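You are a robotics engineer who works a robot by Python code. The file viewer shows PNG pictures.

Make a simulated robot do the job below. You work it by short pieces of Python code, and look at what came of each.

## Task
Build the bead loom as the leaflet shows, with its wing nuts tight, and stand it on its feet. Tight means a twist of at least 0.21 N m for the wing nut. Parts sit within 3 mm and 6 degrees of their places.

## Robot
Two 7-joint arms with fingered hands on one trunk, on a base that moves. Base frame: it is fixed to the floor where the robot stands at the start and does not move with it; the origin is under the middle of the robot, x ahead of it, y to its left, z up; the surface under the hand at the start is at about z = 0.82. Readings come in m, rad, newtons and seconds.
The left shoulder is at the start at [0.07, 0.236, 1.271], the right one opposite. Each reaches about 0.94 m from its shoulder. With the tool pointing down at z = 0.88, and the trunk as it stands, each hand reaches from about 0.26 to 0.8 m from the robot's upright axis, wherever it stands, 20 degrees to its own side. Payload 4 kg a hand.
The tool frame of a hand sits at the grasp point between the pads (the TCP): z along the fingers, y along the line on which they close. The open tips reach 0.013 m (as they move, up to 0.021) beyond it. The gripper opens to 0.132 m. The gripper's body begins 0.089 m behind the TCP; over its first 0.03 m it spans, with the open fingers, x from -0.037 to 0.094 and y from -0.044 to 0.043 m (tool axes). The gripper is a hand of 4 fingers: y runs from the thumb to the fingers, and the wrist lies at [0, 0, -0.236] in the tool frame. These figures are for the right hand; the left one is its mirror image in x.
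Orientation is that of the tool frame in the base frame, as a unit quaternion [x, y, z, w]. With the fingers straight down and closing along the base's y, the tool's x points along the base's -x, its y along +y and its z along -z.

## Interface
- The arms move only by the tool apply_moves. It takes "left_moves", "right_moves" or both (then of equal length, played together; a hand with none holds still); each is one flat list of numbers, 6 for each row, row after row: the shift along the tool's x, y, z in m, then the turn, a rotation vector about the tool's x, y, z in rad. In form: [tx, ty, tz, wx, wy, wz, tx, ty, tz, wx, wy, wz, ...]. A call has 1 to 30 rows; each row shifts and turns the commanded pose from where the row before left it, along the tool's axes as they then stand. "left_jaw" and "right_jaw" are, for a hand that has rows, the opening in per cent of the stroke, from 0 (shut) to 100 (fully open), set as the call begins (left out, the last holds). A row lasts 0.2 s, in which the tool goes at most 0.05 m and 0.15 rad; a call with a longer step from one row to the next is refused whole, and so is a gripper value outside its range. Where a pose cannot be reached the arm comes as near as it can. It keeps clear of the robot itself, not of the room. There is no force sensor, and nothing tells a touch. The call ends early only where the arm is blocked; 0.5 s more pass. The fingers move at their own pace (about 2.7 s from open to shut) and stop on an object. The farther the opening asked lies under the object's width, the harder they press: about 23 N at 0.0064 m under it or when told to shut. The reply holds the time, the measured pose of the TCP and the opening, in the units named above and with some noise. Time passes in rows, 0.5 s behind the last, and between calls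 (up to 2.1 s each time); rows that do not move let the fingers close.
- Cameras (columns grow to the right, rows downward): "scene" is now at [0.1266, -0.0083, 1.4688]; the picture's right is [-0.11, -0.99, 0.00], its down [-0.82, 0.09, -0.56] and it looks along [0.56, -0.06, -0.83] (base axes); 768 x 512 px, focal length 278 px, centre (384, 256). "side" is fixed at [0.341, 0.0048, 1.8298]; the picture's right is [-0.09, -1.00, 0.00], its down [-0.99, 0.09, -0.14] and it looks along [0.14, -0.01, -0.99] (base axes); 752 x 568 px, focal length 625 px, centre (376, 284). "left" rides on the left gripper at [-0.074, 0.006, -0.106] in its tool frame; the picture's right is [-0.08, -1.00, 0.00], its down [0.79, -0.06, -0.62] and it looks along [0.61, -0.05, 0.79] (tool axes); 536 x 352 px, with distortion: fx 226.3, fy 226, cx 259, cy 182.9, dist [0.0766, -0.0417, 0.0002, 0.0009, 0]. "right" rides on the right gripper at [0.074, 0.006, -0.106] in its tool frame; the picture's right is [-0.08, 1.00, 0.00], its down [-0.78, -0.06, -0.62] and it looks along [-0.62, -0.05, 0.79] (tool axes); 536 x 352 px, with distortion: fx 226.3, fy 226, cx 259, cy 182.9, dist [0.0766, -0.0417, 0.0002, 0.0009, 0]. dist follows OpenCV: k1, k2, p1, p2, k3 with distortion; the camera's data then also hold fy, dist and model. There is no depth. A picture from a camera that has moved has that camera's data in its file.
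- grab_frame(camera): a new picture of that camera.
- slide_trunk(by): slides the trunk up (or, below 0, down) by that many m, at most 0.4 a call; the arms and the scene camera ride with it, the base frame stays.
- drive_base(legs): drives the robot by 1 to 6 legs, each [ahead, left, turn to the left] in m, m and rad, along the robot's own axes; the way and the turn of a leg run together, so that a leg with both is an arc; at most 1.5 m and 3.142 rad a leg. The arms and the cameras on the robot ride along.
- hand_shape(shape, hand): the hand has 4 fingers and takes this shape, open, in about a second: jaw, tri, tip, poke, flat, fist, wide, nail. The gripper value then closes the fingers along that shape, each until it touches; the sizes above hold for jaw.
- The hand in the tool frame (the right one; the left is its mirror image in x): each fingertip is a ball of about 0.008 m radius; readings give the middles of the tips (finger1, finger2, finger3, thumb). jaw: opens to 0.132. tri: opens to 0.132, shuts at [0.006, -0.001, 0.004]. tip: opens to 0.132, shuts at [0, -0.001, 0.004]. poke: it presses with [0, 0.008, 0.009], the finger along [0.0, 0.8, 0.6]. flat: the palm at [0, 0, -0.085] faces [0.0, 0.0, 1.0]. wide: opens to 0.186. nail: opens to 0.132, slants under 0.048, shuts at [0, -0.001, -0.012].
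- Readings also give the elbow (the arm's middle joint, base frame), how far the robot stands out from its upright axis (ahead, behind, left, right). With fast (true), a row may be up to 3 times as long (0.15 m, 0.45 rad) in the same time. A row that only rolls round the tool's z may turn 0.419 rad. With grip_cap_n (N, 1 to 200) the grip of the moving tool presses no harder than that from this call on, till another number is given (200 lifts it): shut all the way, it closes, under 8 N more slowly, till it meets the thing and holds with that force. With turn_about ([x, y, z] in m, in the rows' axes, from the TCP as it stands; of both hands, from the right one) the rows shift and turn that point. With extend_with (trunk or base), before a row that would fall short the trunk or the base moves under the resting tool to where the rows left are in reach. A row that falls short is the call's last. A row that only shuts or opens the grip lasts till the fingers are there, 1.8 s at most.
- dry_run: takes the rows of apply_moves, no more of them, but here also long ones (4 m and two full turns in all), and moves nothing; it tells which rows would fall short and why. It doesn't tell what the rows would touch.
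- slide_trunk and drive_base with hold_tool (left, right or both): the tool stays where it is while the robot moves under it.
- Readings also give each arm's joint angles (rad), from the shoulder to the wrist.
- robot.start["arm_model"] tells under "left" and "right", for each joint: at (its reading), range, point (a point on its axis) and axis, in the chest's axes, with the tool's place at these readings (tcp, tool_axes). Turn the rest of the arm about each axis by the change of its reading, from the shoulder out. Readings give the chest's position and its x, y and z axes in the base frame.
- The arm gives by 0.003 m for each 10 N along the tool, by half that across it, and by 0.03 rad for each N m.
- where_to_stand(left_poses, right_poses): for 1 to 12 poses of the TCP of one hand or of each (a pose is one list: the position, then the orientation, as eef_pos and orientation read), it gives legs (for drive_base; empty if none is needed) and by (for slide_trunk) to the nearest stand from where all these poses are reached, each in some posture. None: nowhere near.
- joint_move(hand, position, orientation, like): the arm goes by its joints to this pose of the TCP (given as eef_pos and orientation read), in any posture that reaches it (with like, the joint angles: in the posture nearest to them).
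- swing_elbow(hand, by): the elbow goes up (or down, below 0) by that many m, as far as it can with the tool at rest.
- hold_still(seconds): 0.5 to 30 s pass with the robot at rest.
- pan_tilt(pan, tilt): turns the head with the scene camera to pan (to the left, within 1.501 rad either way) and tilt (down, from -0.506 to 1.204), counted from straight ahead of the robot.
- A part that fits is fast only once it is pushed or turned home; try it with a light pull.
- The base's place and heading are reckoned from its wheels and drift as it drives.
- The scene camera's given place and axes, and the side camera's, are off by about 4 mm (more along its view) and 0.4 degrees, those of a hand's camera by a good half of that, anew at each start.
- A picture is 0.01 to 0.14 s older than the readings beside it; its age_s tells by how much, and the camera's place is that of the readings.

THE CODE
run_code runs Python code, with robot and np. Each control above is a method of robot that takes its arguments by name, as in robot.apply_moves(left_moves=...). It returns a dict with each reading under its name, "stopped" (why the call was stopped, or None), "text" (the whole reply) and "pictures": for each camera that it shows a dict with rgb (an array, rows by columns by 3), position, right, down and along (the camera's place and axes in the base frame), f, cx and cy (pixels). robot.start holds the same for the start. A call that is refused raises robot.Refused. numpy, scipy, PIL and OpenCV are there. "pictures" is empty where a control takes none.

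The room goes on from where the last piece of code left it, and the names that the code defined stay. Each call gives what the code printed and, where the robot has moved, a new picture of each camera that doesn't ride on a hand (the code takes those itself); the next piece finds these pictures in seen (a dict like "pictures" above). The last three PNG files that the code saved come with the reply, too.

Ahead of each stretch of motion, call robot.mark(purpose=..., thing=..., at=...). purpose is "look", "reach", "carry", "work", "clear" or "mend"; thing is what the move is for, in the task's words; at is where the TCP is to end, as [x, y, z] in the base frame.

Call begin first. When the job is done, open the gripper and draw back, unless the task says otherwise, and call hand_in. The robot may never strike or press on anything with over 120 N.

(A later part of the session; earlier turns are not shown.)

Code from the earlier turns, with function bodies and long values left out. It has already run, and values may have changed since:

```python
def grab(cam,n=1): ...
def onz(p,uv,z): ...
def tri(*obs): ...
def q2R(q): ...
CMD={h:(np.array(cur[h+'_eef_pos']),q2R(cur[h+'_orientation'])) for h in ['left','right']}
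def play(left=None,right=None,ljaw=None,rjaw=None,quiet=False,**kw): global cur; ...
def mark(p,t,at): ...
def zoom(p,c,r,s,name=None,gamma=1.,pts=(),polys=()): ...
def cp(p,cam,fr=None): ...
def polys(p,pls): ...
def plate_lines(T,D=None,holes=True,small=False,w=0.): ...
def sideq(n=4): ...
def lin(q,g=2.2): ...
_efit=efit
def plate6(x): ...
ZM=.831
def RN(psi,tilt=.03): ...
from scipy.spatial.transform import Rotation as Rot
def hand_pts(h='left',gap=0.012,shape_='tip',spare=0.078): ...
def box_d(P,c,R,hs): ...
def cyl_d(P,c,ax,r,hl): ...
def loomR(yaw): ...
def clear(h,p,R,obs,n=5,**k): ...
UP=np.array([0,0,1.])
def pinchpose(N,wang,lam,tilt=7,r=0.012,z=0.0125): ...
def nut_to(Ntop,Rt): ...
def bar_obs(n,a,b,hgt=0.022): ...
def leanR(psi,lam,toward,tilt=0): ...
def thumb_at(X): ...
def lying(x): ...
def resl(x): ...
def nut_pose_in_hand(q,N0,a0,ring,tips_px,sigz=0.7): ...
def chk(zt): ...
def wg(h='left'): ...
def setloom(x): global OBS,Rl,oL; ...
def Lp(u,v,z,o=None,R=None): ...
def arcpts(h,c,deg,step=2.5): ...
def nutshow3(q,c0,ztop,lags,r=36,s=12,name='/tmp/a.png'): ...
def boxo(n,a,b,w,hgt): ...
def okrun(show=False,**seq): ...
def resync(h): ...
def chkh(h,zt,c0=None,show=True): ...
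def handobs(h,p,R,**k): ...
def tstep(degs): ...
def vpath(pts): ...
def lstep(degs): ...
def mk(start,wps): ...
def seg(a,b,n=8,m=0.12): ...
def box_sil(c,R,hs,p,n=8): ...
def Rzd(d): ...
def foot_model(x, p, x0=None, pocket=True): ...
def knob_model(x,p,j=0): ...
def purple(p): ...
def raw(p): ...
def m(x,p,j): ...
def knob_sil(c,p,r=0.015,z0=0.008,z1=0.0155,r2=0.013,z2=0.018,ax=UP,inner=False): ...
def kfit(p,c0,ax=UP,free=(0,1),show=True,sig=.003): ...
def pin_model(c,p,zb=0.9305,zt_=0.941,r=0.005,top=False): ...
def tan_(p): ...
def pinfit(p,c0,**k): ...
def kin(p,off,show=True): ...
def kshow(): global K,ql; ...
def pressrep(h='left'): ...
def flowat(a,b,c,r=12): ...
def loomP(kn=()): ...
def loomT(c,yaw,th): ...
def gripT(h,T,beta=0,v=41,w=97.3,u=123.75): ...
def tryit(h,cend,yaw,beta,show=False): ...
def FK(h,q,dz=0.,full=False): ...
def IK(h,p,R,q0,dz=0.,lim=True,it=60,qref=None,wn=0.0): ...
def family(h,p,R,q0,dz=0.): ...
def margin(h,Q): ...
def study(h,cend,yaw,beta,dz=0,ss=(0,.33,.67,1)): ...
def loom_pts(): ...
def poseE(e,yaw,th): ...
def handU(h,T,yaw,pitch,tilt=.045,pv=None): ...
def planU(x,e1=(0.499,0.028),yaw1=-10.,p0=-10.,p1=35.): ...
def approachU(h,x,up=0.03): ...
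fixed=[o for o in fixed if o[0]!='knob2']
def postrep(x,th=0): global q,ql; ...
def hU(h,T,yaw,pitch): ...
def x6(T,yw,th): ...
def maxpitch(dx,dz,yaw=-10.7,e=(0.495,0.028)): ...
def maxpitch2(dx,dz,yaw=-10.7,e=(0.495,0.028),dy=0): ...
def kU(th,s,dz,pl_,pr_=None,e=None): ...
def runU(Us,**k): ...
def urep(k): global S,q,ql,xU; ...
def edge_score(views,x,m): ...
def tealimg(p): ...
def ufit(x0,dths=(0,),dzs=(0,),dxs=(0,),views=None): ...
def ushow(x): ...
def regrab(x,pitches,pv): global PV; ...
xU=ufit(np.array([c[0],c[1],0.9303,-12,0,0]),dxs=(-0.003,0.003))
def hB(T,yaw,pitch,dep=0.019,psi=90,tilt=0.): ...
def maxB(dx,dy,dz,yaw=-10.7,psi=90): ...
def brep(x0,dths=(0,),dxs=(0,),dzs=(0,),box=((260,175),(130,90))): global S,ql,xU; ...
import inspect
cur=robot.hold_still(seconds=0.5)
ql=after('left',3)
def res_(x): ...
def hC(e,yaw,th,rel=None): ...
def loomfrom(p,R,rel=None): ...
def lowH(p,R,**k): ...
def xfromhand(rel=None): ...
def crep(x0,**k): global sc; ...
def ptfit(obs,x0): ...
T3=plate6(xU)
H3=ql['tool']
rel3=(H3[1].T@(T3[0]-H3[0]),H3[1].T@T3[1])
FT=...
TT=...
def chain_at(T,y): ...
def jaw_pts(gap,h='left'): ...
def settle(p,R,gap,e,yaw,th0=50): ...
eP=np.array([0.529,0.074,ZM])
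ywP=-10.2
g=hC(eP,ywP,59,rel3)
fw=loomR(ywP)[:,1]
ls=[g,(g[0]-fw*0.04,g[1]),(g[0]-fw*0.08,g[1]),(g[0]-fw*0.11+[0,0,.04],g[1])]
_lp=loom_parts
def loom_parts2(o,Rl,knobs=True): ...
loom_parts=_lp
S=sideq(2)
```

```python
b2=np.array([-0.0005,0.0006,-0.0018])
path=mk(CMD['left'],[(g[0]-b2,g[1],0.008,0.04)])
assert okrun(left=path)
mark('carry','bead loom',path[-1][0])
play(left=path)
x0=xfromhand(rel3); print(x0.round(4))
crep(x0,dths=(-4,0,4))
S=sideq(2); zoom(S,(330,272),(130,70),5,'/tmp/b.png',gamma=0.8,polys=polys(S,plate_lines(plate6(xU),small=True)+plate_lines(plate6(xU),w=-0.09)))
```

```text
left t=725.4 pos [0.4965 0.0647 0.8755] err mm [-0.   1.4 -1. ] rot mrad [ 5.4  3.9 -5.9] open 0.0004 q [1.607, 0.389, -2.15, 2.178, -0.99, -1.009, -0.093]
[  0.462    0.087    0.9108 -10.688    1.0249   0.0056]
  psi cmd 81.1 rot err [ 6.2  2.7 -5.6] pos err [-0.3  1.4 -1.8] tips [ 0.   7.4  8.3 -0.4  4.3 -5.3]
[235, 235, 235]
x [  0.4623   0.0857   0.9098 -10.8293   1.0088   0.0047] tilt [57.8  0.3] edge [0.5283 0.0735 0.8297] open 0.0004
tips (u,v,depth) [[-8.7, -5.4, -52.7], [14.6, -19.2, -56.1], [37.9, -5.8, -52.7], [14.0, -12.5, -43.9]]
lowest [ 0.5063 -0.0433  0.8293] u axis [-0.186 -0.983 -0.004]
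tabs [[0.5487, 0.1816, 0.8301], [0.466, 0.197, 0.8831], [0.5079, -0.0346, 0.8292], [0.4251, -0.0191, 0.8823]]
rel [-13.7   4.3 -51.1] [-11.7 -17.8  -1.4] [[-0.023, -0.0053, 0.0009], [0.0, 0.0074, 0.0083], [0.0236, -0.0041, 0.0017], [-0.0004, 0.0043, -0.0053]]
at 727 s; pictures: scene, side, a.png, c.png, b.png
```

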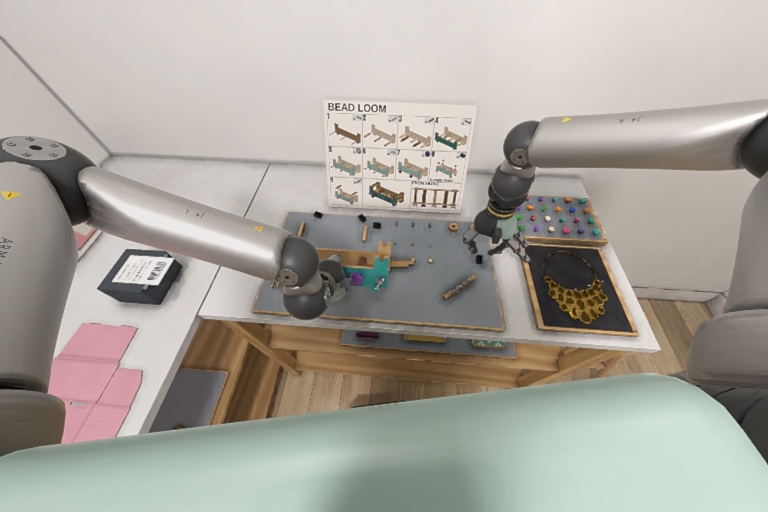

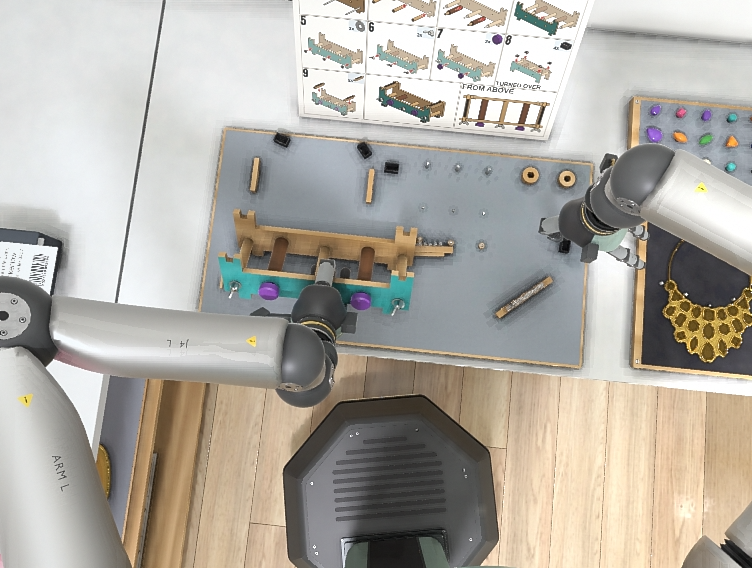

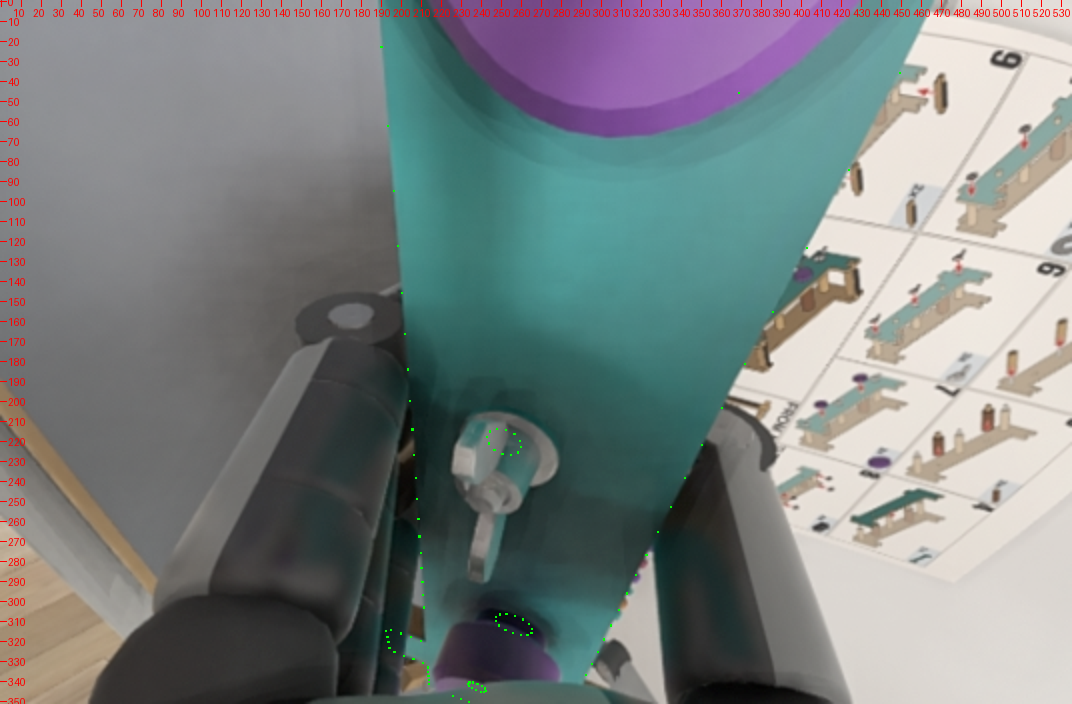

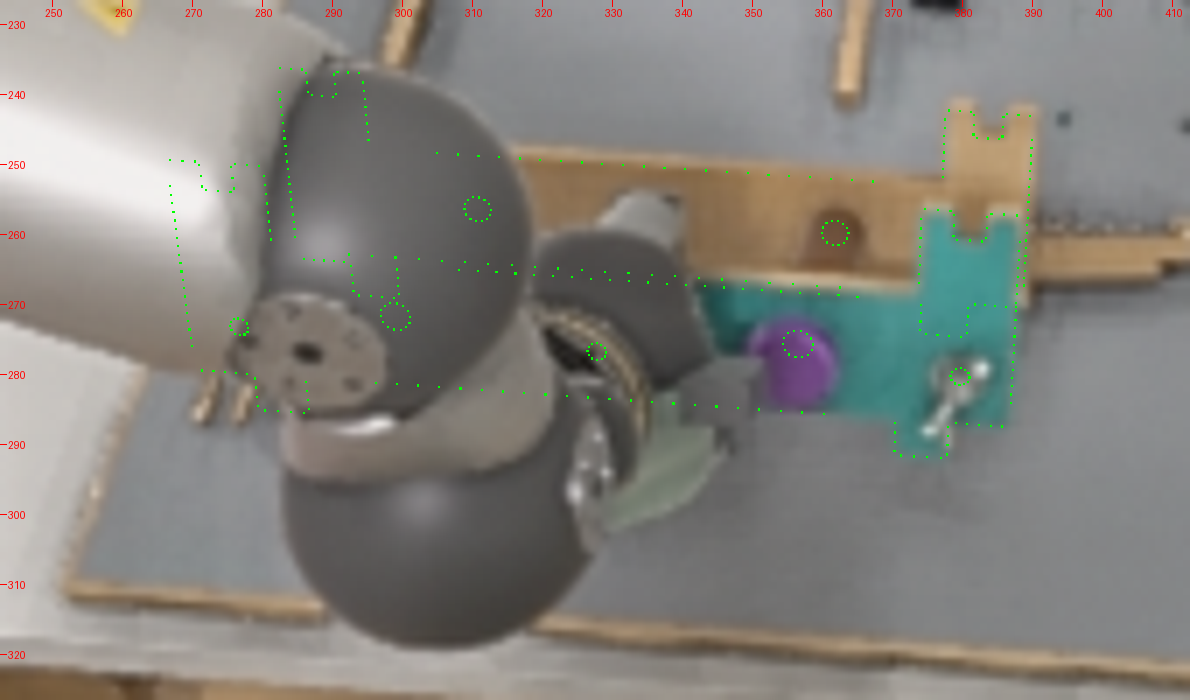

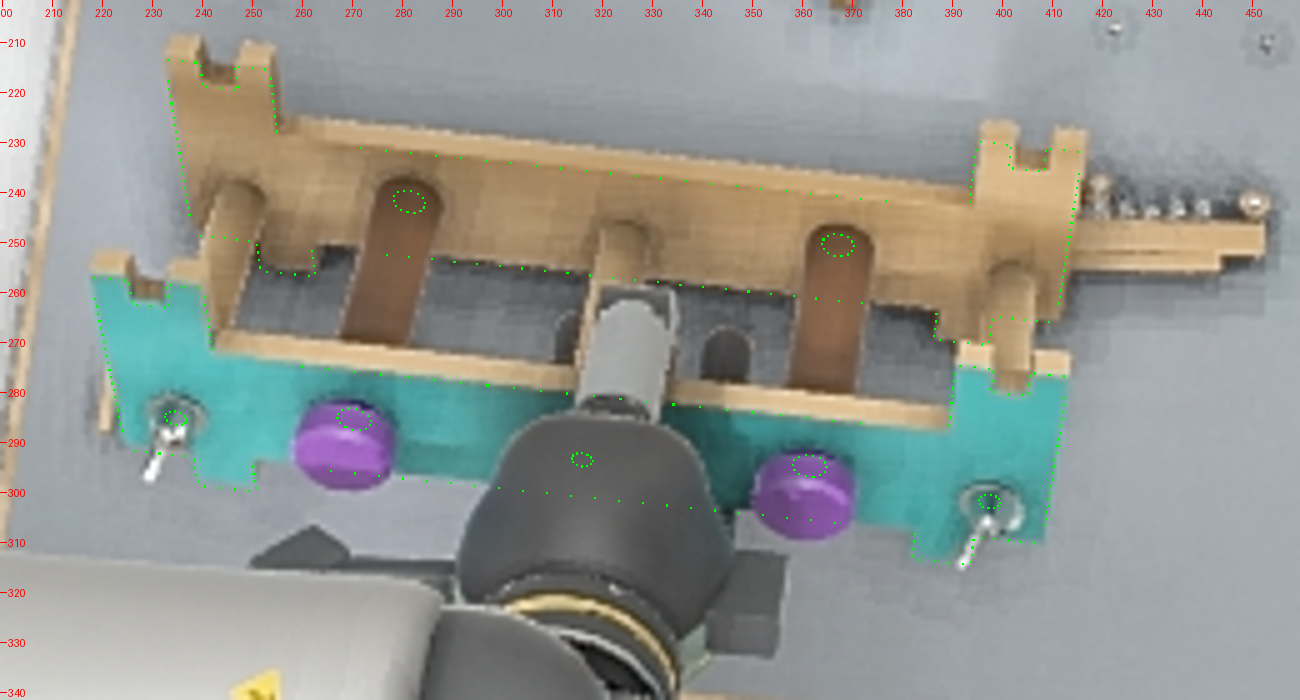

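```python
p0,R0=CMD['left']
steps=[(0,0),(-.001,0),(-.003,0),(-.005,.0005),(-.008,.001),(-.011,.002),(-.014,.003),(-.017,.003),(-.020,.003),(-.023,.003),(-.025,.003)]
path=[(p0+fw*a+[0,0,b],R0) for a,b in steps]
assert okrun(left=path)
mark('carry','bead loom',path[-1][0])
play(left=path,ljaw=0.075)
print(cur['left_fingertips'])
x0=x6(poseE(eP,-10.8,79),-10.8,79)
crep(x0,dths=(-8,-4,0,4),dxs=(-.008,0,.008))
S=sideq(2); zoom(S,(330,272),(130,70),5,'/tmp/b.png',gamma=0.8,polys=polys(S,plate_lines(plate6(xU),small=True)+plate_lines(plate6(xU),w=-0.09)))
```

```text
left t=730.3 pos [0.4708 0.0691 0.878 ] err mm [-1.1  1.3 -1.5] rot mrad [ 5.   4.5 -4.5] open 0.0757 q [1.595, 0.361, -2.149, 2.246, -1.126, -1.056, 0.075]
[[-0.0229, 0.0458, 0.0061], [0.0001, 0.0457, 0.0043], [0.0233, 0.0472, 0.0052], [-0.0005, -0.0475, 0.0043]]
  psi cmd 81.1 rot err [ 4.1  4.1 -5.1] pos err [-0.9  1.6 -1.4] tips [  0.1  45.7   4.3  -0.5 -47.5   4.3]
[218, 217, 217, 208, 163, 159, 118, 112, 111, 104, 96, 96]
x [  0.4354   0.0972   0.8749 -14.2548   1.4621   0.0196] tilt [83.8  1.1] edge [0.5284 0.0754 0.8323] open 0.0757
tips (u,v,depth) [[-1.4, -31.1, -13.3], [21.6, -28.9, -13.1], [44.8, -29.7, -14.0], [15.1, 40.1, -75.5]]
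lowest [ 0.5005 -0.0402  0.8308] u axis [-0.235 -0.972 -0.013]
tabs [[0.5542, 0.1823, 0.8338], [0.458, 0.2054, 0.8445], [0.5026, -0.0316, 0.8308], [0.4064, -0.0085, 0.8416]]
rel [-21.   31.7 -24.6] [ 14.4 -20.4   1.3] [[-0.0229, 0.0458, 0.0061], [0.0001, 0.0457, 0.0043], [0.0233, 0.0472, 0.0052], [-0.0005, -0.0475, 0.0043]]
at 733 s; pictures: scene, side, a.png, c.png, b.png
```

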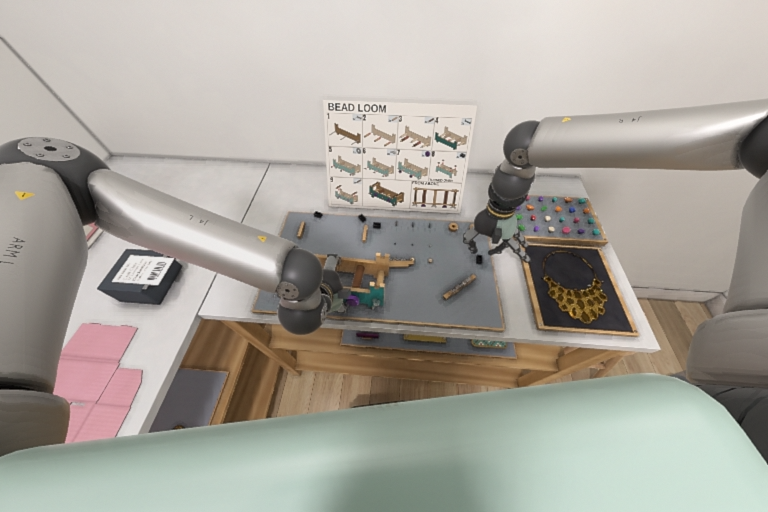

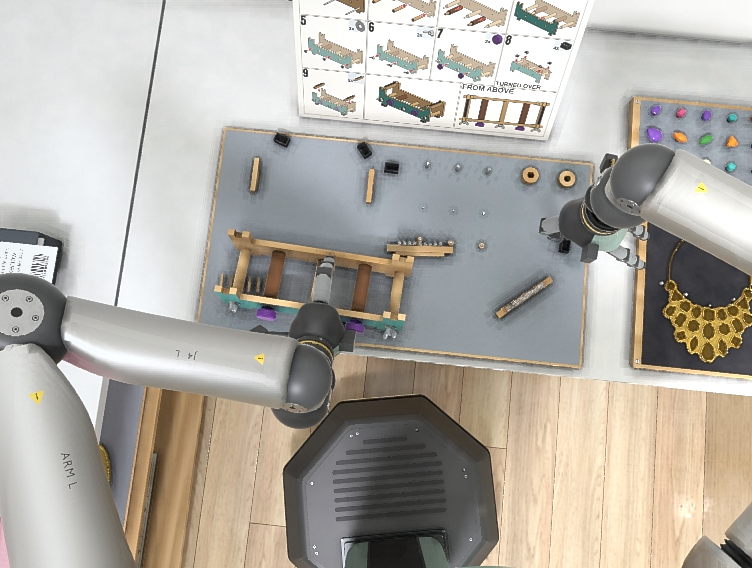

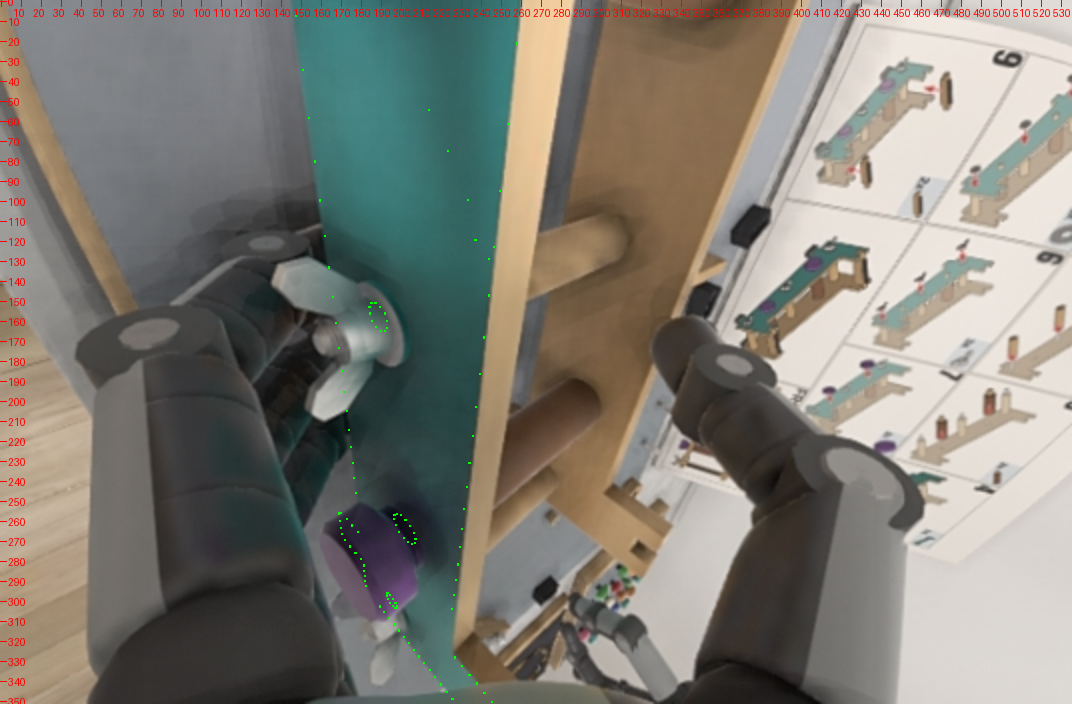

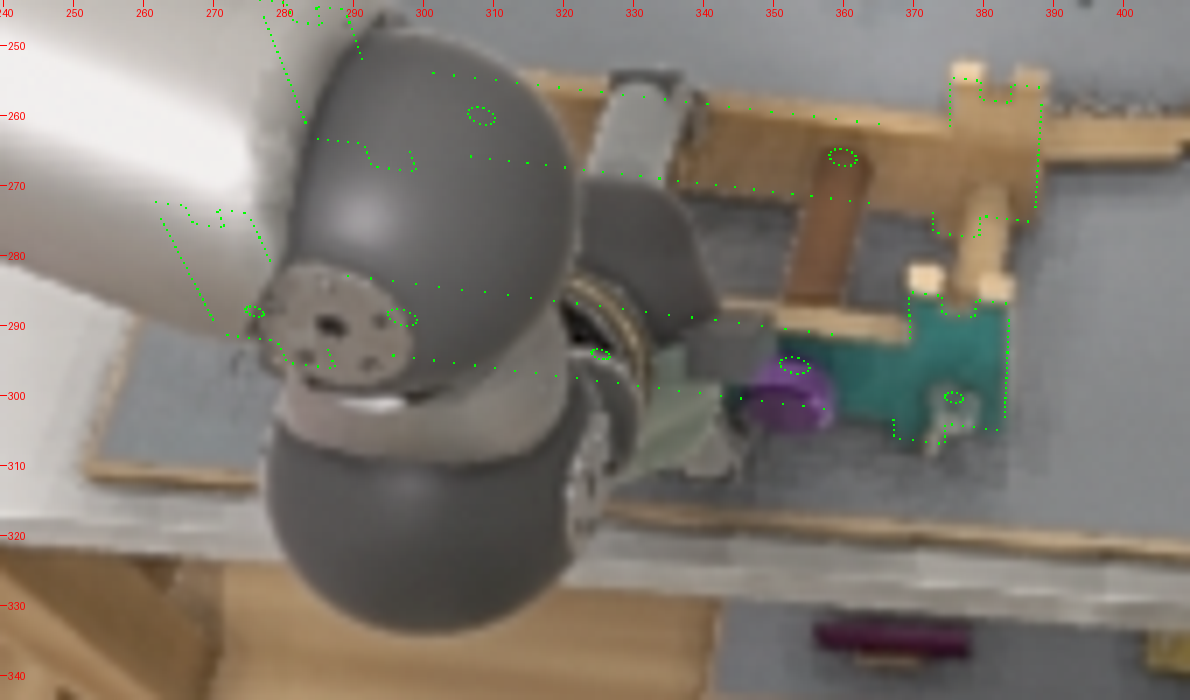

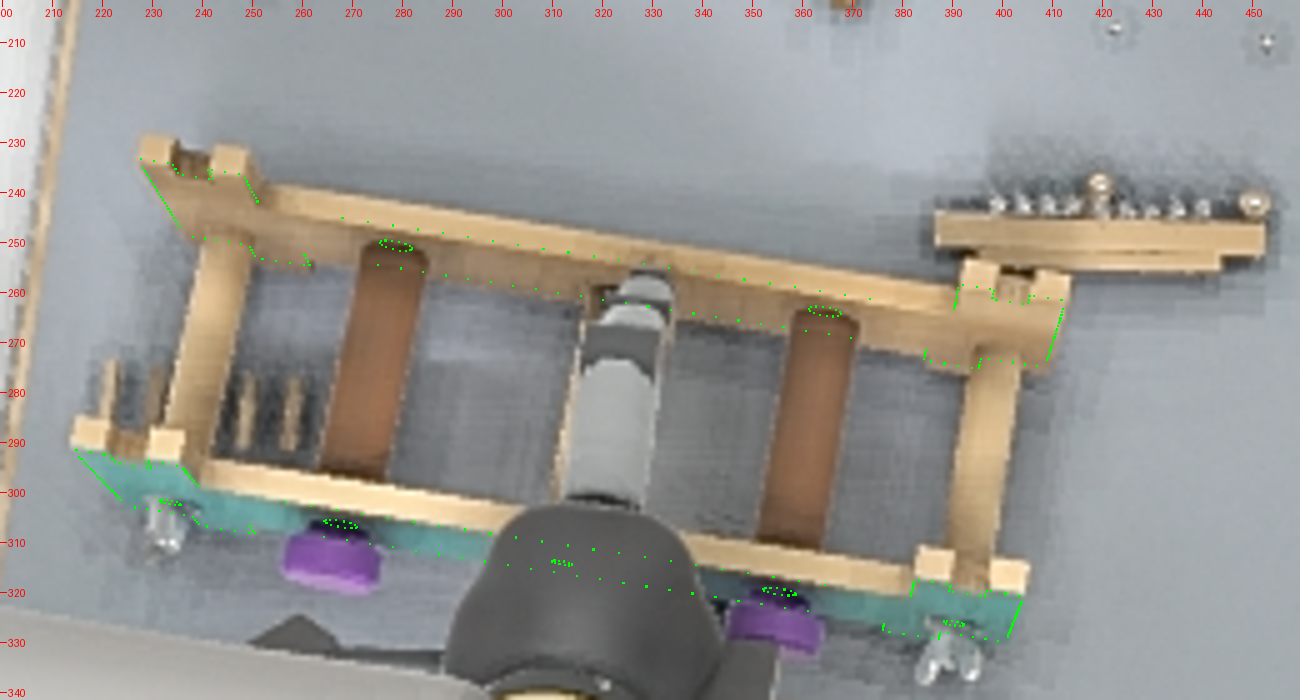

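```python
p0,R0=CMD['left']; tipL=np.array([0,0.046,0.005]); t0=p0+R0@tipL; ud=loomR(ywP)[:,0]
path=[]
for k in range(1,10):
    R=Rot.from_rotvec(-ud*np.radians(0.8*k)).as_matrix()@R0
    path.append((t0-fw*0.0035*k-[0,0,min(k,3)*0.0008]-R@tipL,R))
print(path[-1][1][:,2])
assert okrun(left=path)
mark('carry','bead loom',path[-1][0])
play(left=path)
x0=x6(poseE(eP,-14,90),-14,90)
crep(x0,dths=(-3,0),dxs=(-.008,0,.008))
S=sideq(2); zoom(S,(330,272),(130,70),5,'/tmp/b.png',gamma=0.8,polys=polys(S,plate_lines(plate6(xU),small=True)+plate_lines(plate6(xU),w=-0.09)))
```

```text
[ 0.5573 -0.1184 -0.8218]
left t=738.2 pos [0.4446 0.0741 0.8711] err mm [-0.3  1.5 -1.8] rot mrad [ 4.8  1.  -0.6] open 0.0752 q [1.602, 0.365, -2.114, 2.279, -1.187, -0.918, 0.129]
  psi cmd 81.0 rot err [ 4.4  1.4 -0.9] pos err [-0.5  1.7 -1.7] tips [  0.1  45.7   4.3  -0.5 -47.5   4.3]
[234, 230, 228, 226, 113, 106]
x [  0.4254   0.0982   0.8623 -14.8881   1.6158   0.0258] tilt [92.6  1.5] edge [0.5233 0.0743 0.8348] open 0.0752
tips (u,v,depth) [[-1.0, -22.0, 12.4], [22.0, -19.7, 11.7], [44.1, -19.4, 10.2], [14.3, 29.6, -67.0]]
lowest [ 0.3978 -0.0169  0.8286] u axis [-0.241 -0.97  -0.016]
tabs [[0.5498, 0.1811, 0.8366], [0.4534, 0.2051, 0.8321], [0.4969, -0.0324, 0.8331], [0.4004, -0.0084, 0.8286]]
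rel [-20.4  23.7  -6. ] [ 30.2 -20.6   3.6] [[-0.0229, 0.0458, 0.0061], [0.0001, 0.0457, 0.0043], [0.0223, 0.046, 0.0047], [-0.0005, -0.0475, 0.0043]]
at 738 s; pictures: scene, side, a.png, c.png, b.png
```

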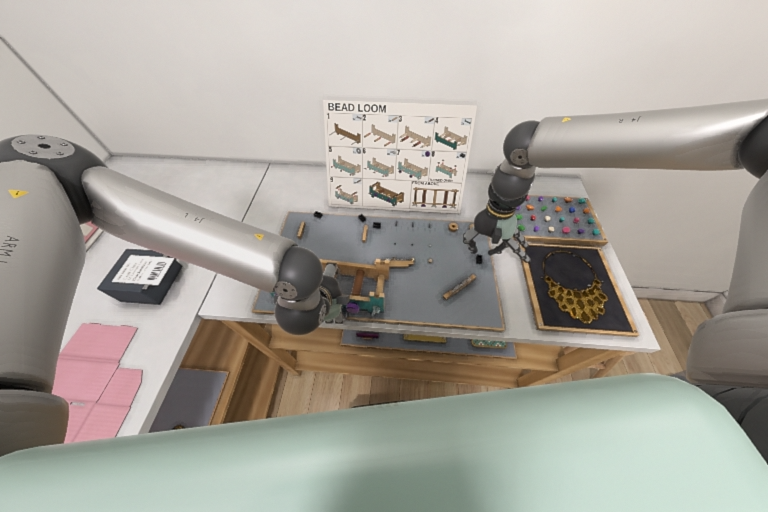

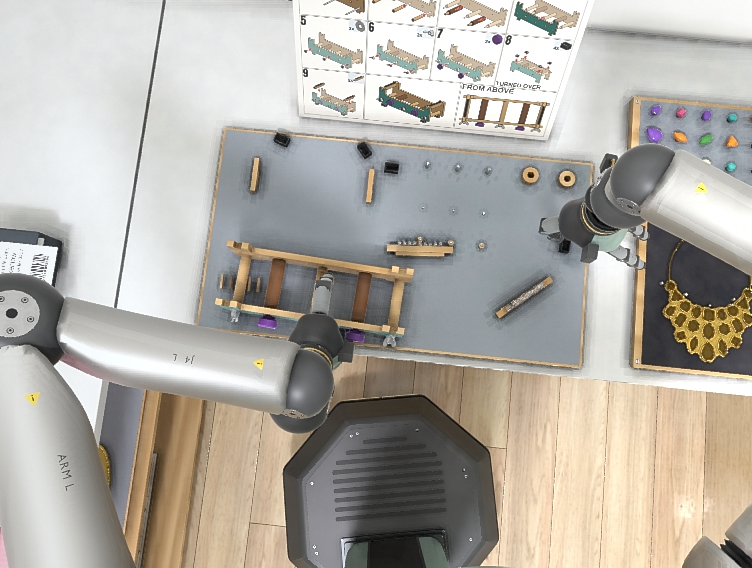

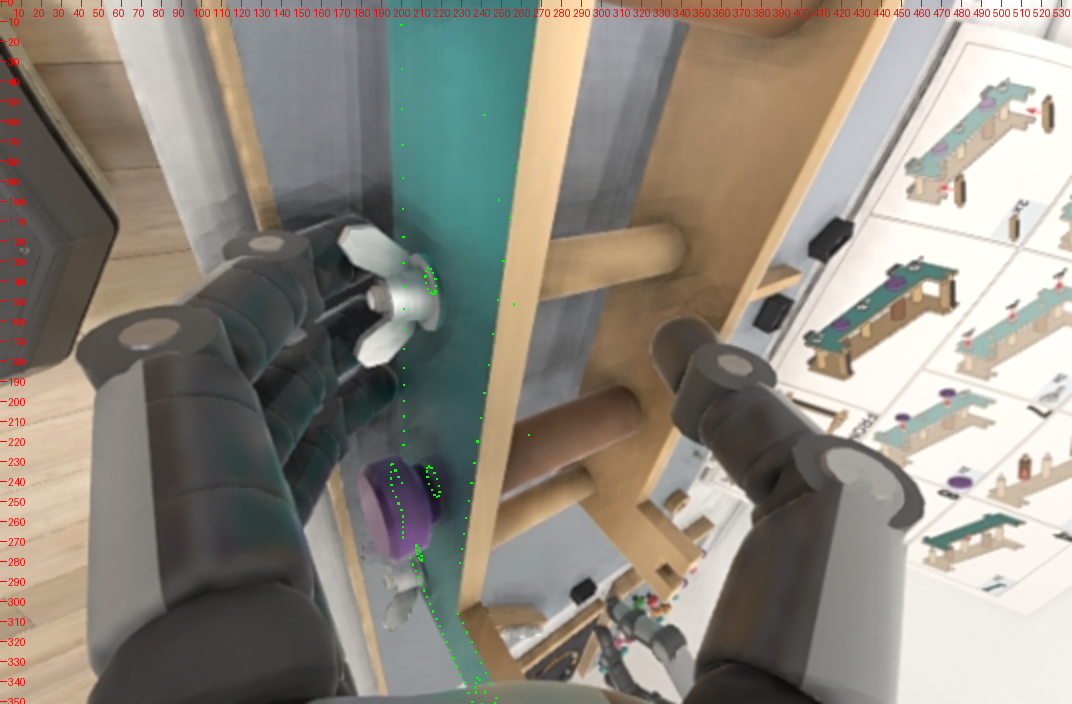

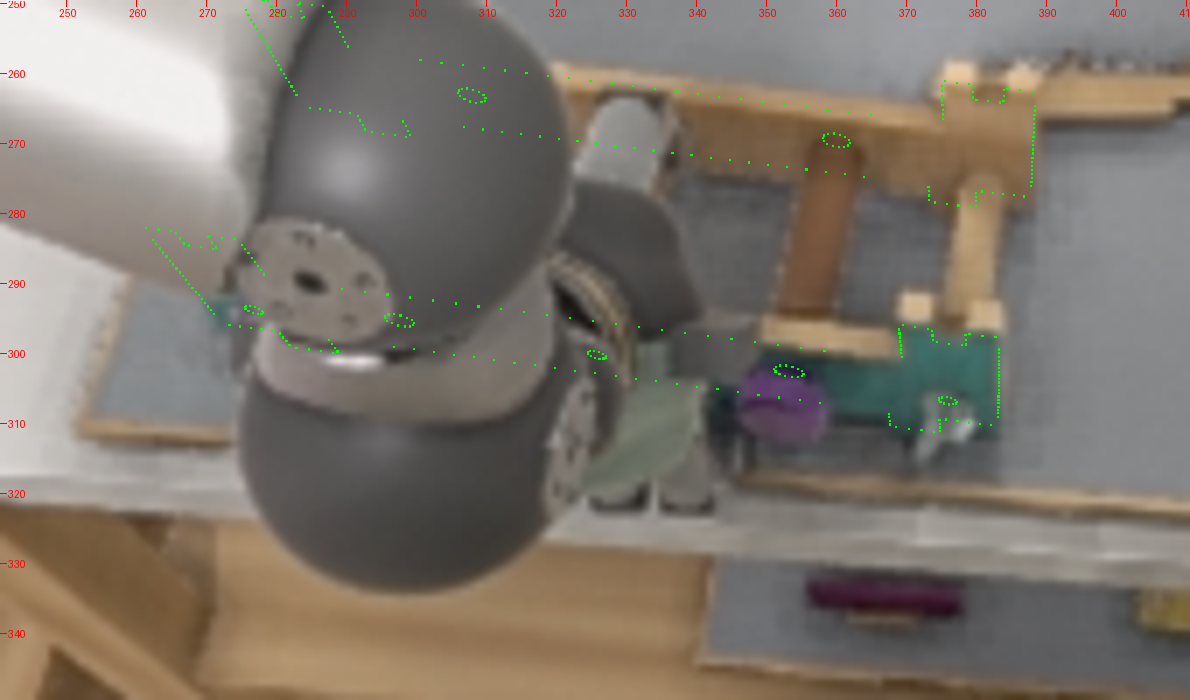

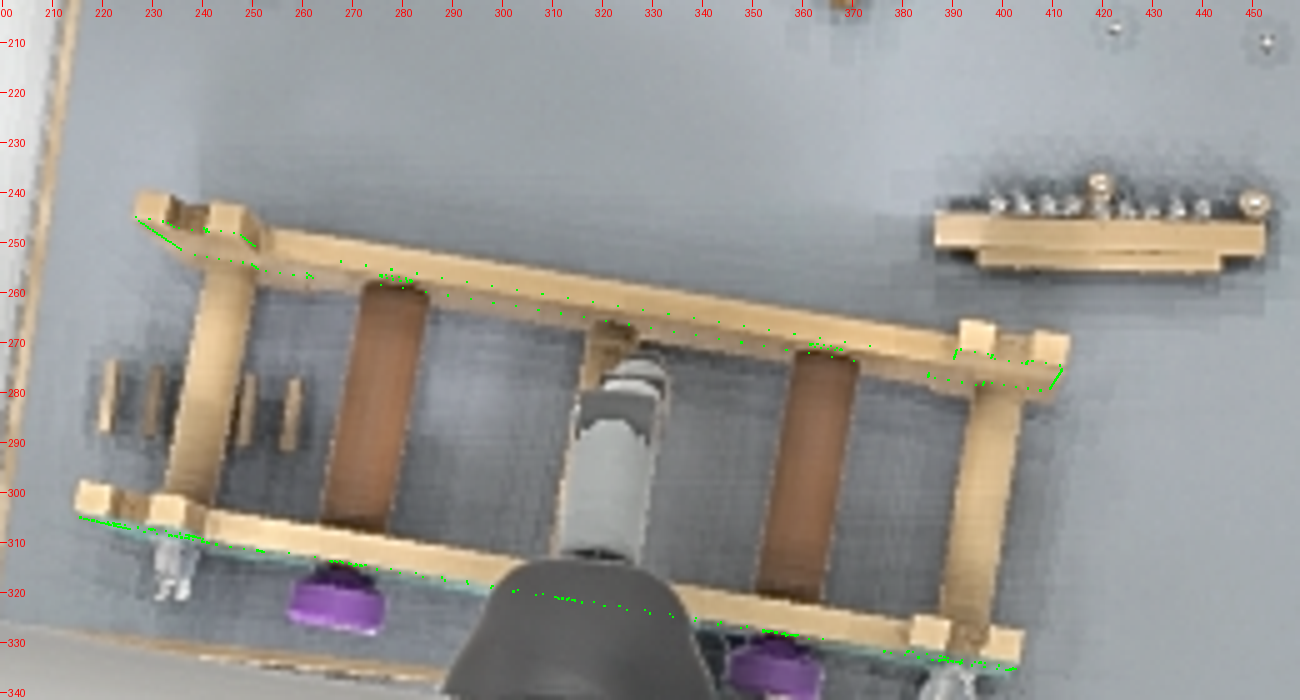

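```python
S=sideq(4); sc=cp(grab('scene',4),'scene')
zoom(S,(330,110),(90,70),7,'/tmp/a.png',gamma=0.8)
zoom(sc,(345,160),(60,75),7,'/tmp/b.png',gamma=0.8)
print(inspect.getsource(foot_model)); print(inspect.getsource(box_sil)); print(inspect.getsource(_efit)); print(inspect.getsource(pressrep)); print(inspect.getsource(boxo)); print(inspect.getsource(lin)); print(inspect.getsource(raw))
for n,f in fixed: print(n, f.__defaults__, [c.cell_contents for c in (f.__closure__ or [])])
```

```text
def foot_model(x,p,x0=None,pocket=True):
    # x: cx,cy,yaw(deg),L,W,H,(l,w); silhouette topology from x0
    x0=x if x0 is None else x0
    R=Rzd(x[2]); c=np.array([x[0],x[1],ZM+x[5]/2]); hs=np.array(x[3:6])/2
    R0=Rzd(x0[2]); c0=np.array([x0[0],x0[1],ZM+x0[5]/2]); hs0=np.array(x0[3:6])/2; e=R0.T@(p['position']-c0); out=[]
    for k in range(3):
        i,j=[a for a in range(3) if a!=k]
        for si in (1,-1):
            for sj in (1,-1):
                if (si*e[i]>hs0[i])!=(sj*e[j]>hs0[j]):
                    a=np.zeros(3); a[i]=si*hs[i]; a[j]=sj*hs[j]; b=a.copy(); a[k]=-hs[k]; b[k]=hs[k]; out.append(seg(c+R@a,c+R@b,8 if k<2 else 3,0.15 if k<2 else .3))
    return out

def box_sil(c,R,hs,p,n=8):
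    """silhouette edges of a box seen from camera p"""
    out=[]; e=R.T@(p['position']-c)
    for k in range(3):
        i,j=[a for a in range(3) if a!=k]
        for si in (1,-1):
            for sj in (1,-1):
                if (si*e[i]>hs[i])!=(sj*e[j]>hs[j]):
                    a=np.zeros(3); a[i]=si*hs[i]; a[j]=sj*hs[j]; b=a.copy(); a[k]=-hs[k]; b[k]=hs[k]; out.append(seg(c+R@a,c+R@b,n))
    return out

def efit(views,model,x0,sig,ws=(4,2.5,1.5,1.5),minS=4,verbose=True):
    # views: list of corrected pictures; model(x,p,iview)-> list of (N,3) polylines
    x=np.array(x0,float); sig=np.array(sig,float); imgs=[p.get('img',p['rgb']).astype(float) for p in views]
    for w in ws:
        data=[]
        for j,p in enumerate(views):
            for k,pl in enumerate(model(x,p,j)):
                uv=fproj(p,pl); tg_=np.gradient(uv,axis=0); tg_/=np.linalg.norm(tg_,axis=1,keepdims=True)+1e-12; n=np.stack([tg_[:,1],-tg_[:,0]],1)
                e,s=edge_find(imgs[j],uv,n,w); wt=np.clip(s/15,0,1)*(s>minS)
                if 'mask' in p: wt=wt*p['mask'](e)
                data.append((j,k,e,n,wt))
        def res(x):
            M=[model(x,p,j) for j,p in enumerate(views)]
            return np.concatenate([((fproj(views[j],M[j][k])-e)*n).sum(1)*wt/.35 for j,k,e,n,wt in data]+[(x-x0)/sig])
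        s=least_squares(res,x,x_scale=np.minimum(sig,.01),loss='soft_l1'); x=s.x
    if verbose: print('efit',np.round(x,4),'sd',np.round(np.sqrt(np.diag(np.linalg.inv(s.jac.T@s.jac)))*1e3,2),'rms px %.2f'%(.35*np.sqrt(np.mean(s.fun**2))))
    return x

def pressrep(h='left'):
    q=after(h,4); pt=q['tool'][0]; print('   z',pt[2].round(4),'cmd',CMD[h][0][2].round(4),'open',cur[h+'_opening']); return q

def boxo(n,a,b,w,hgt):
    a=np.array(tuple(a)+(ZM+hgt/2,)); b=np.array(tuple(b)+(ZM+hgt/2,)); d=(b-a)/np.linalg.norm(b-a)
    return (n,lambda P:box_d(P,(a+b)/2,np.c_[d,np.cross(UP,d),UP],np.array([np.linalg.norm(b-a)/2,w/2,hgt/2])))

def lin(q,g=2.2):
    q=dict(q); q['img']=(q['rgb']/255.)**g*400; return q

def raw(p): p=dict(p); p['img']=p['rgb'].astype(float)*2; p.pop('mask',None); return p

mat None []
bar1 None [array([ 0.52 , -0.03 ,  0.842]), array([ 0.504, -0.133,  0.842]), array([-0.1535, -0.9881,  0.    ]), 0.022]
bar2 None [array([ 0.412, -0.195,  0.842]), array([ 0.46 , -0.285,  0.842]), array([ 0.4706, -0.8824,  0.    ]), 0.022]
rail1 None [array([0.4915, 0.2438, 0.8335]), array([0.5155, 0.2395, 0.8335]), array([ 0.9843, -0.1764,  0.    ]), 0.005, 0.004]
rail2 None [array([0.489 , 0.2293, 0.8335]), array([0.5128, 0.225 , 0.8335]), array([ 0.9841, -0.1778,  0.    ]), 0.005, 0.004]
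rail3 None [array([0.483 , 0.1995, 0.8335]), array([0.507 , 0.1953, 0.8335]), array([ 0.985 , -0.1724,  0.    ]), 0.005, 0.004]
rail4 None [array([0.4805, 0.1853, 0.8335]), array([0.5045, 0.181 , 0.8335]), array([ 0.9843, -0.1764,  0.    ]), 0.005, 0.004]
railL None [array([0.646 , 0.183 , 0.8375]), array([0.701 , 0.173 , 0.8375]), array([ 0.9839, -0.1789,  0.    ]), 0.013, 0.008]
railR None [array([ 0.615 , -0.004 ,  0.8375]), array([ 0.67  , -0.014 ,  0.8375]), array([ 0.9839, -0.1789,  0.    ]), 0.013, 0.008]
at 738 s; pictures: a.png, b.png
```

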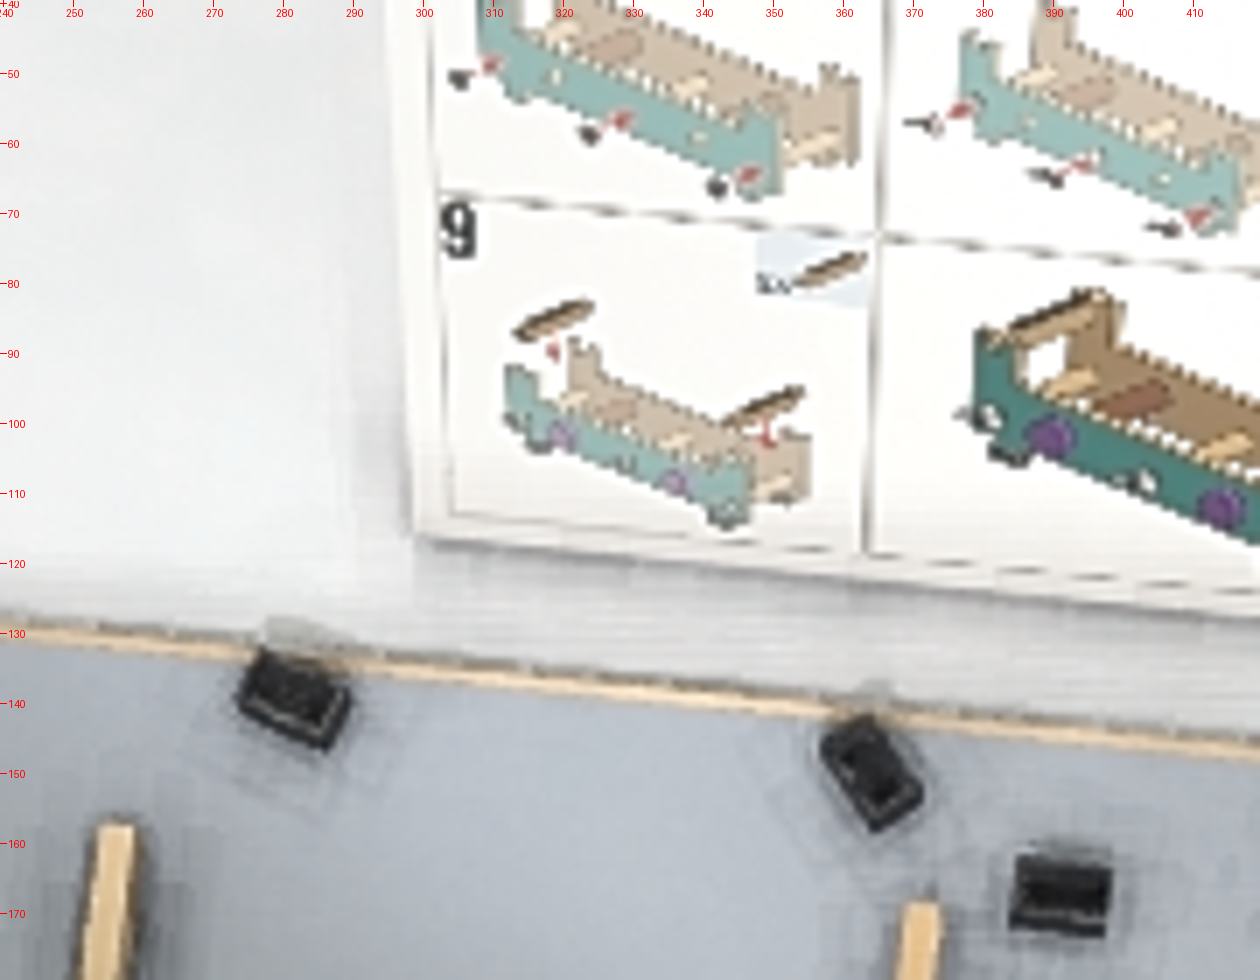

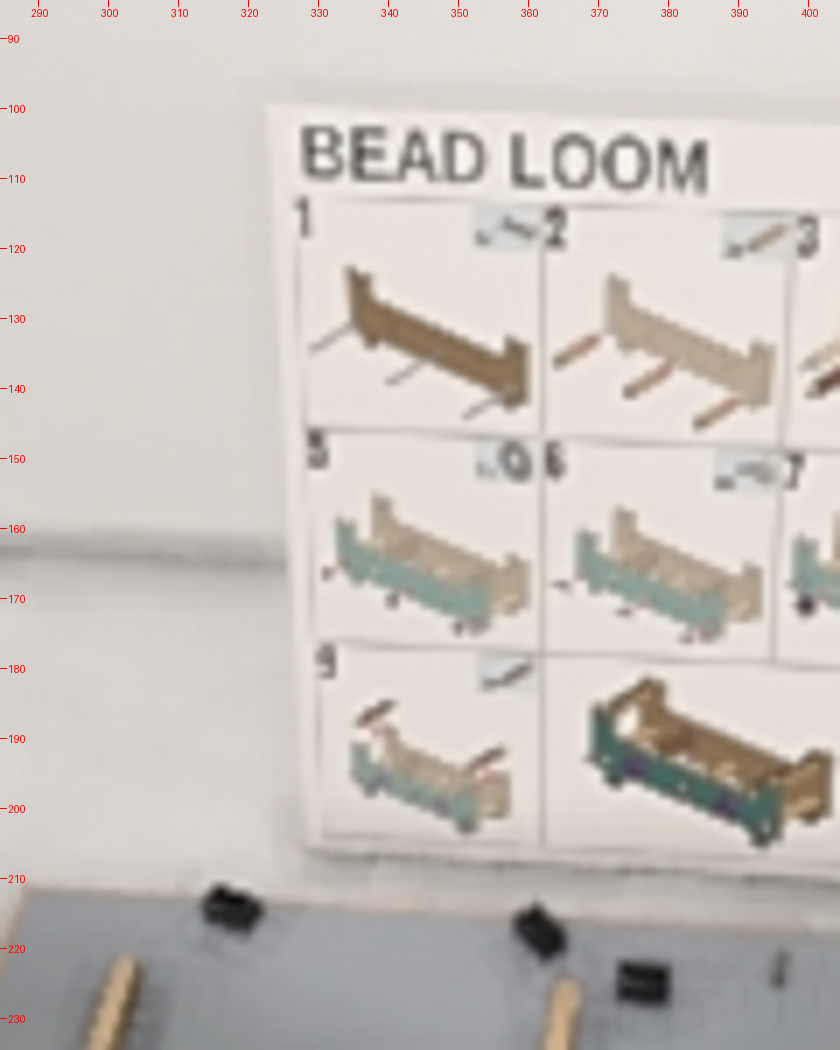

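```python
A=tri((S,(299,115.5)),(sc,(328.3,205.5))); B=tri((S,(302.5,67)),(sc,(329,176))); C=tri((S,(365.3,73)),(sc,(362,177.8)))
print(A,B,C)
A,B,C=[np.array(t[0] if isinstance(t,tuple) else t) for t in (A,B,C)]
nL=np.cross(C-B,B-A); nL/=np.linalg.norm(nL); nL*=-np.sign(nL[0]); print(nL)
hL=np.cross(nL,UP); hL/=np.linalg.norm(hL); hL*=-np.sign(hL[1]); uL=np.cross(hL,nL); uL*=np.sign(uL[2])
leaf=('leaflet',lambda P:box_d(P,A+hL*.21+uL*.15,np.c_[hL,uL,nL],np.array([.21,.15,.002])))
def cyv(n,xy,r,h): return (n,lambda P,c=np.array([xy[0],xy[1],ZM+h/2]):cyl_d(P,c,UP,r,h/2))
pins=[cyv('peg',a,.005,.012) for a in [(0.545,-0.083),(0.535,-0.133),(0.526,-0.181)]]+[cyv('pin',a,.003,.02) for a in [(0.668,-0.105),(0.659,-0.154),(0.65,-0.203)]]+[cyv('tiny',a,.003,.005) for a in [(0.60,-0.093),(0.59,-0.142),(0.58,-0.19)]]+[cyv('ring',a,.016,.012) for a in [(0.637,-0.272),(0.626,-0.33)]]
print([onz(S,uv,ZM+.01).round(4) for uv in [(386.5,244),(386.5,251),(452.3,246),(452.3,253),(395.5,255),(443,256)]])
bar1n=boxo('bar1',(0.5335,-0.027),(0.5245,-0.133),0.024,0.010)
FIX=[t for t in fixed if t[0]!='bar1']+[bar1n,leaf]+pins
FT_={'F1':((0.732,0.131),62),'F2':((0.703,-0.005),28),'F3':((0.669,-0.046),88),'F4':((0.5174,-0.3176),-17)}
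def footo(n,xy,ax): d=np.array([np.cos(np.radians(ax)),np.sin(np.radians(ax))])*0.012; return boxo(n,np.array(xy)-d,np.array(xy)+d,.015,.012)
for h,n,psi in [('left','F1',62),('left','F2',28),('right','F2',28),('right','F3',88),('right','F4',163)]:
    xy,ax=FT_[n]; oth=[footo(k,*v) for k,v in FT_.items() if k!=n]
    for gap,sp in((0.026,.103),(0.015,.078)):
        print(h,n,psi,gap,clear(h,np.r_[xy,ZM+0.0135],RN(psi,.045),[t for t in FIX if t[0]!='mat']+oth,3,gap=gap,spare=sp))
```

```text
(array([0.7783, 0.0996, 0.8265]), [array([ 0.1, -0. ]), array([-0.2,  0. ])]) (array([0.8223, 0.0817, 0.908 ]), [array([-0.3,  0.1]), array([ 0.6, -0.1])]) (array([ 0.8052, -0.0165,  0.9057]), [array([ 0.1, -0. ]), array([-0.1,  0. ])])
[-0.8588  0.138   0.4935]
[array([ 0.5422, -0.0281,  0.841 ]), array([ 0.5307, -0.0271,  0.841 ]), array([ 0.5299, -0.134 ,  0.841 ]), array([ 0.5184, -0.1328,  0.841 ]), array([ 0.5229, -0.041 ,  0.841 ]), array([ 0.5148, -0.1173,  0.841 ])]
left F1 62 0.026 [(np.float64(13.6), 'railL', [-23.0, 103.0, -12.0]), (np.float64(15.9), 'leaflet', [0.0, -52.0, -44.0]), (np.float64(110.0), 'F2', [0.0, -32.0, -17.0])]
left F1 62 0.015 [(np.float64(-2.1), 'railL', [-23.0, 78.0, 4.0]), (np.float64(18.2), 'leaflet', [0.0, -48.0, -43.0]), (np.float64(110.2), 'F2', [0.0, -27.0, -17.0])]
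left F2 28 0.026 [(np.float64(24.4), 'railR', [0.0, 20.0, 5.0]), (np.float64(27.8), 'leaflet', [-90.0, -12.0, -93.0]), (np.float64(29.1), 'F3', [0.0, -23.0, 3.0])]
left F2 28 0.015 [(np.float64(23.1), 'railR', [0.0, 14.0, 5.0]), (np.float64(27.8), 'leaflet', [-90.0, -12.0, -93.0]), (np.float64(28.0), 'F3', [0.0, -19.0, -0.0])]
right F2 28 0.026 [(np.float64(24.4), 'railR', [-0.0, 20.0, 5.0]), (np.float64(29.1), 'F3', [-0.0, -23.0, 3.0]), (np.float64(35.1), 'leaflet', [-0.0, -24.0, -0.0])]
right F2 28 0.015 [(np.float64(23.1), 'railR', [-0.0, 14.0, 5.0]), (np.float64(28.0), 'F3', [-0.0, -19.0, -0.0]), (np.float64(38.1), 'leaflet', [-0.0, -21.0, -3.0])]
right F3 88 0.026 [(np.float64(20.4), 'F2', [-0.0, -26.0, -3.0]), (np.float64(20.7), 'peg', [23.0, 103.0, -12.0]), (np.float64(22.6), 'railR', [-0.0, 23.0, 2.0])]
right F3 88 0.015 [(np.float64(15.8), 'railR', [-23.0, 75.0, -5.0]), (np.float64(18.7), 'tiny', [23.0, 78.0, 4.0]), (np.float64(20.8), 'F2', [-0.0, -22.0, -7.0])]
right F4 163 0.026 [(np.float64(51.7), 'bar2', [-0.0, -29.0, -10.0]), (np.float64(79.2), 'peg', [-0.0, -52.0, -44.0]), (np.float64(82.1), 'ring', [-0.0, -27.0, -7.0])]
right F4 163 0.015 [(np.float64(51.0), 'bar2', [-0.0, -26.0, -13.0]), (np.float64(81.4), 'peg', [-0.0, -48.0, -43.0]), (np.float64(81.9), 'ring', [-0.0, -22.0, -7.0])]
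at 738 s; pictures: none, as the robot has not moved
```

```python
def standT(c,yaw): # c: xy of the loom's centre
    R=loomR(yaw)@Rot.from_euler('x',90,degrees=True).as_matrix(); return np.array([c[0],c[1],ZM+0.032])-R@[0,0,0.04975],R
cS=np.array([0.4254,0.0982])+0.04975*loomR(-14.3)[:2,1]; ywS=-14.3; print(cS)
def clearJ(h,p,R,obs,gap,n=3):
    H,lab=jaw_pts(gap,h); P=p+H[:,:3]@R.T; res=[]
    for nm,f in obs:
        d=f(P)-H[:,3]; i=np.argmin(d); res.append((float(round(d[i]*1e3,1)),nm,str(lab[i])))
    return sorted(res)[:n]
obsS=loom_parts2(*standT(cS,ywS))+[t for t in FIX if t[0]!='mat']
p0,R0=CMD['left']; fw=loomR(ywS)[:,1]; t0=p0+R0@tipL
def attip(t,R): return t-R@tipL,R
Ra=Rot.from_rotvec(-loomR(ywS)[:,0]*np.radians(8)).as_matrix()@R0
Rb=Rot.from_rotvec(-loomR(ywS)[:,0]*np.radians(22)).as_matrix()@R0
hovF1=(np.array([0.728,0.133,0.93]),RN(62,.045))
path=mk(CMD['left'],[(*attip(t0-fw*0.018+[0,0,.004],R0),0.007),(*attip(t0-fw*0.026+[0,0,.035],Ra),0.018),(*attip(t0-fw*0.02+[0,0,.09],Rb),0.03),(np.array([0.50,0.10,0.975]),RN(74,.045),0.04),(np.array([0.62,0.12,0.965]),RN(67,.045),0.045),(*hovF1,0.04)])
for p,R in path: print(p.round(3),clearJ('left',p+[0,0,-.0017],R,obsS,0.075,2))
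print(okrun(left=path))
```

```text
[0.4736 0.0859]
[0.439 0.074 0.874] [(3.1, 'wing', 'f1.0'), (4.9, 'teal', 'f3.0')]
[0.433 0.076 0.876] [(6.5, 'wing', 'f1.0'), (8.2, 'pin', 'f3.0')]
[0.428 0.077 0.879] [(7.5, 'wing', 'f1.0'), (9.3, 'pin', 'f3.0')]
[0.425 0.078 0.89 ] [(5.3, 'wing', 'f1.0'), (7.2, 'pin', 'f3.0')]
[0.425 0.078 0.905] [(9.3, 'pin', 'f3.0'), (13.3, 'wing', 'f1.0')]
[0.429 0.077 0.925] [(19.9, 'pin', 'f3.0'), (23.9, 'teal', 'f3.0')]
[0.437 0.077 0.945] [(34.8, 'teal', 'f3.0'), (39.8, 'pin', 'f3.0')]
[0.456 0.084 0.957] [(44.3, 'teal', 'f3.0'), (56.4, 'wood', 'th.0')]
[0.478 0.092 0.966] [(56.6, 'teal', 'f3.0'), (60.7, 'wood', 'th.0')]
[0.504 0.1   0.973] [(67.5, 'wood', 'th.0'), (69.2, 'teal', 'f3.0')]
[0.54  0.107 0.972] [(59.6, 'wood post', 'f1.0'), (70.3, 'wood', 'f1.0')]
[0.58  0.113 0.968] [(41.3, 'wood post', 'f1.0'), (63.2, 'wood', 'f3.0')]
[0.619 0.12  0.963] [(48.1, 'wood post', 'f1.0'), (66.8, 'wood', 'f3.0')]
[0.656 0.124 0.953] [(71.5, 'wood post', 'f2.0'), (80.9, 'wood', 'f3.0')]
[0.692 0.129 0.942] [(81.1, 'leaflet', 'th.0'), (85.8, 'railL', 'f1.0')]
[0.721 0.132 0.932] [(53.1, 'leaflet', 'th.0'), (76.2, 'railL', 'f1.0')]
[0.728 0.133 0.93 ] [(46.3, 'leaflet', 'th.0'), (73.8, 'railL', 'f1.0')]
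left hand would fall short: row 16, 17 (row 16: joint 3 at its end (1 is at the shoulder); short by 0.016 m and 0.017 rad; another posture of the arm reaches the last pose; with extend_with the robot looks for a place from which the rows are in reach)
left fingertips at the last pose, as now bent (base frame): [[0.699, 0.174, 0.924], [0.687, 0.155, 0.925], [0.676, 0.134, 0.925], [0.769, 0.111, 0.922]]
False
at 738 s; pictures: scene, side
```

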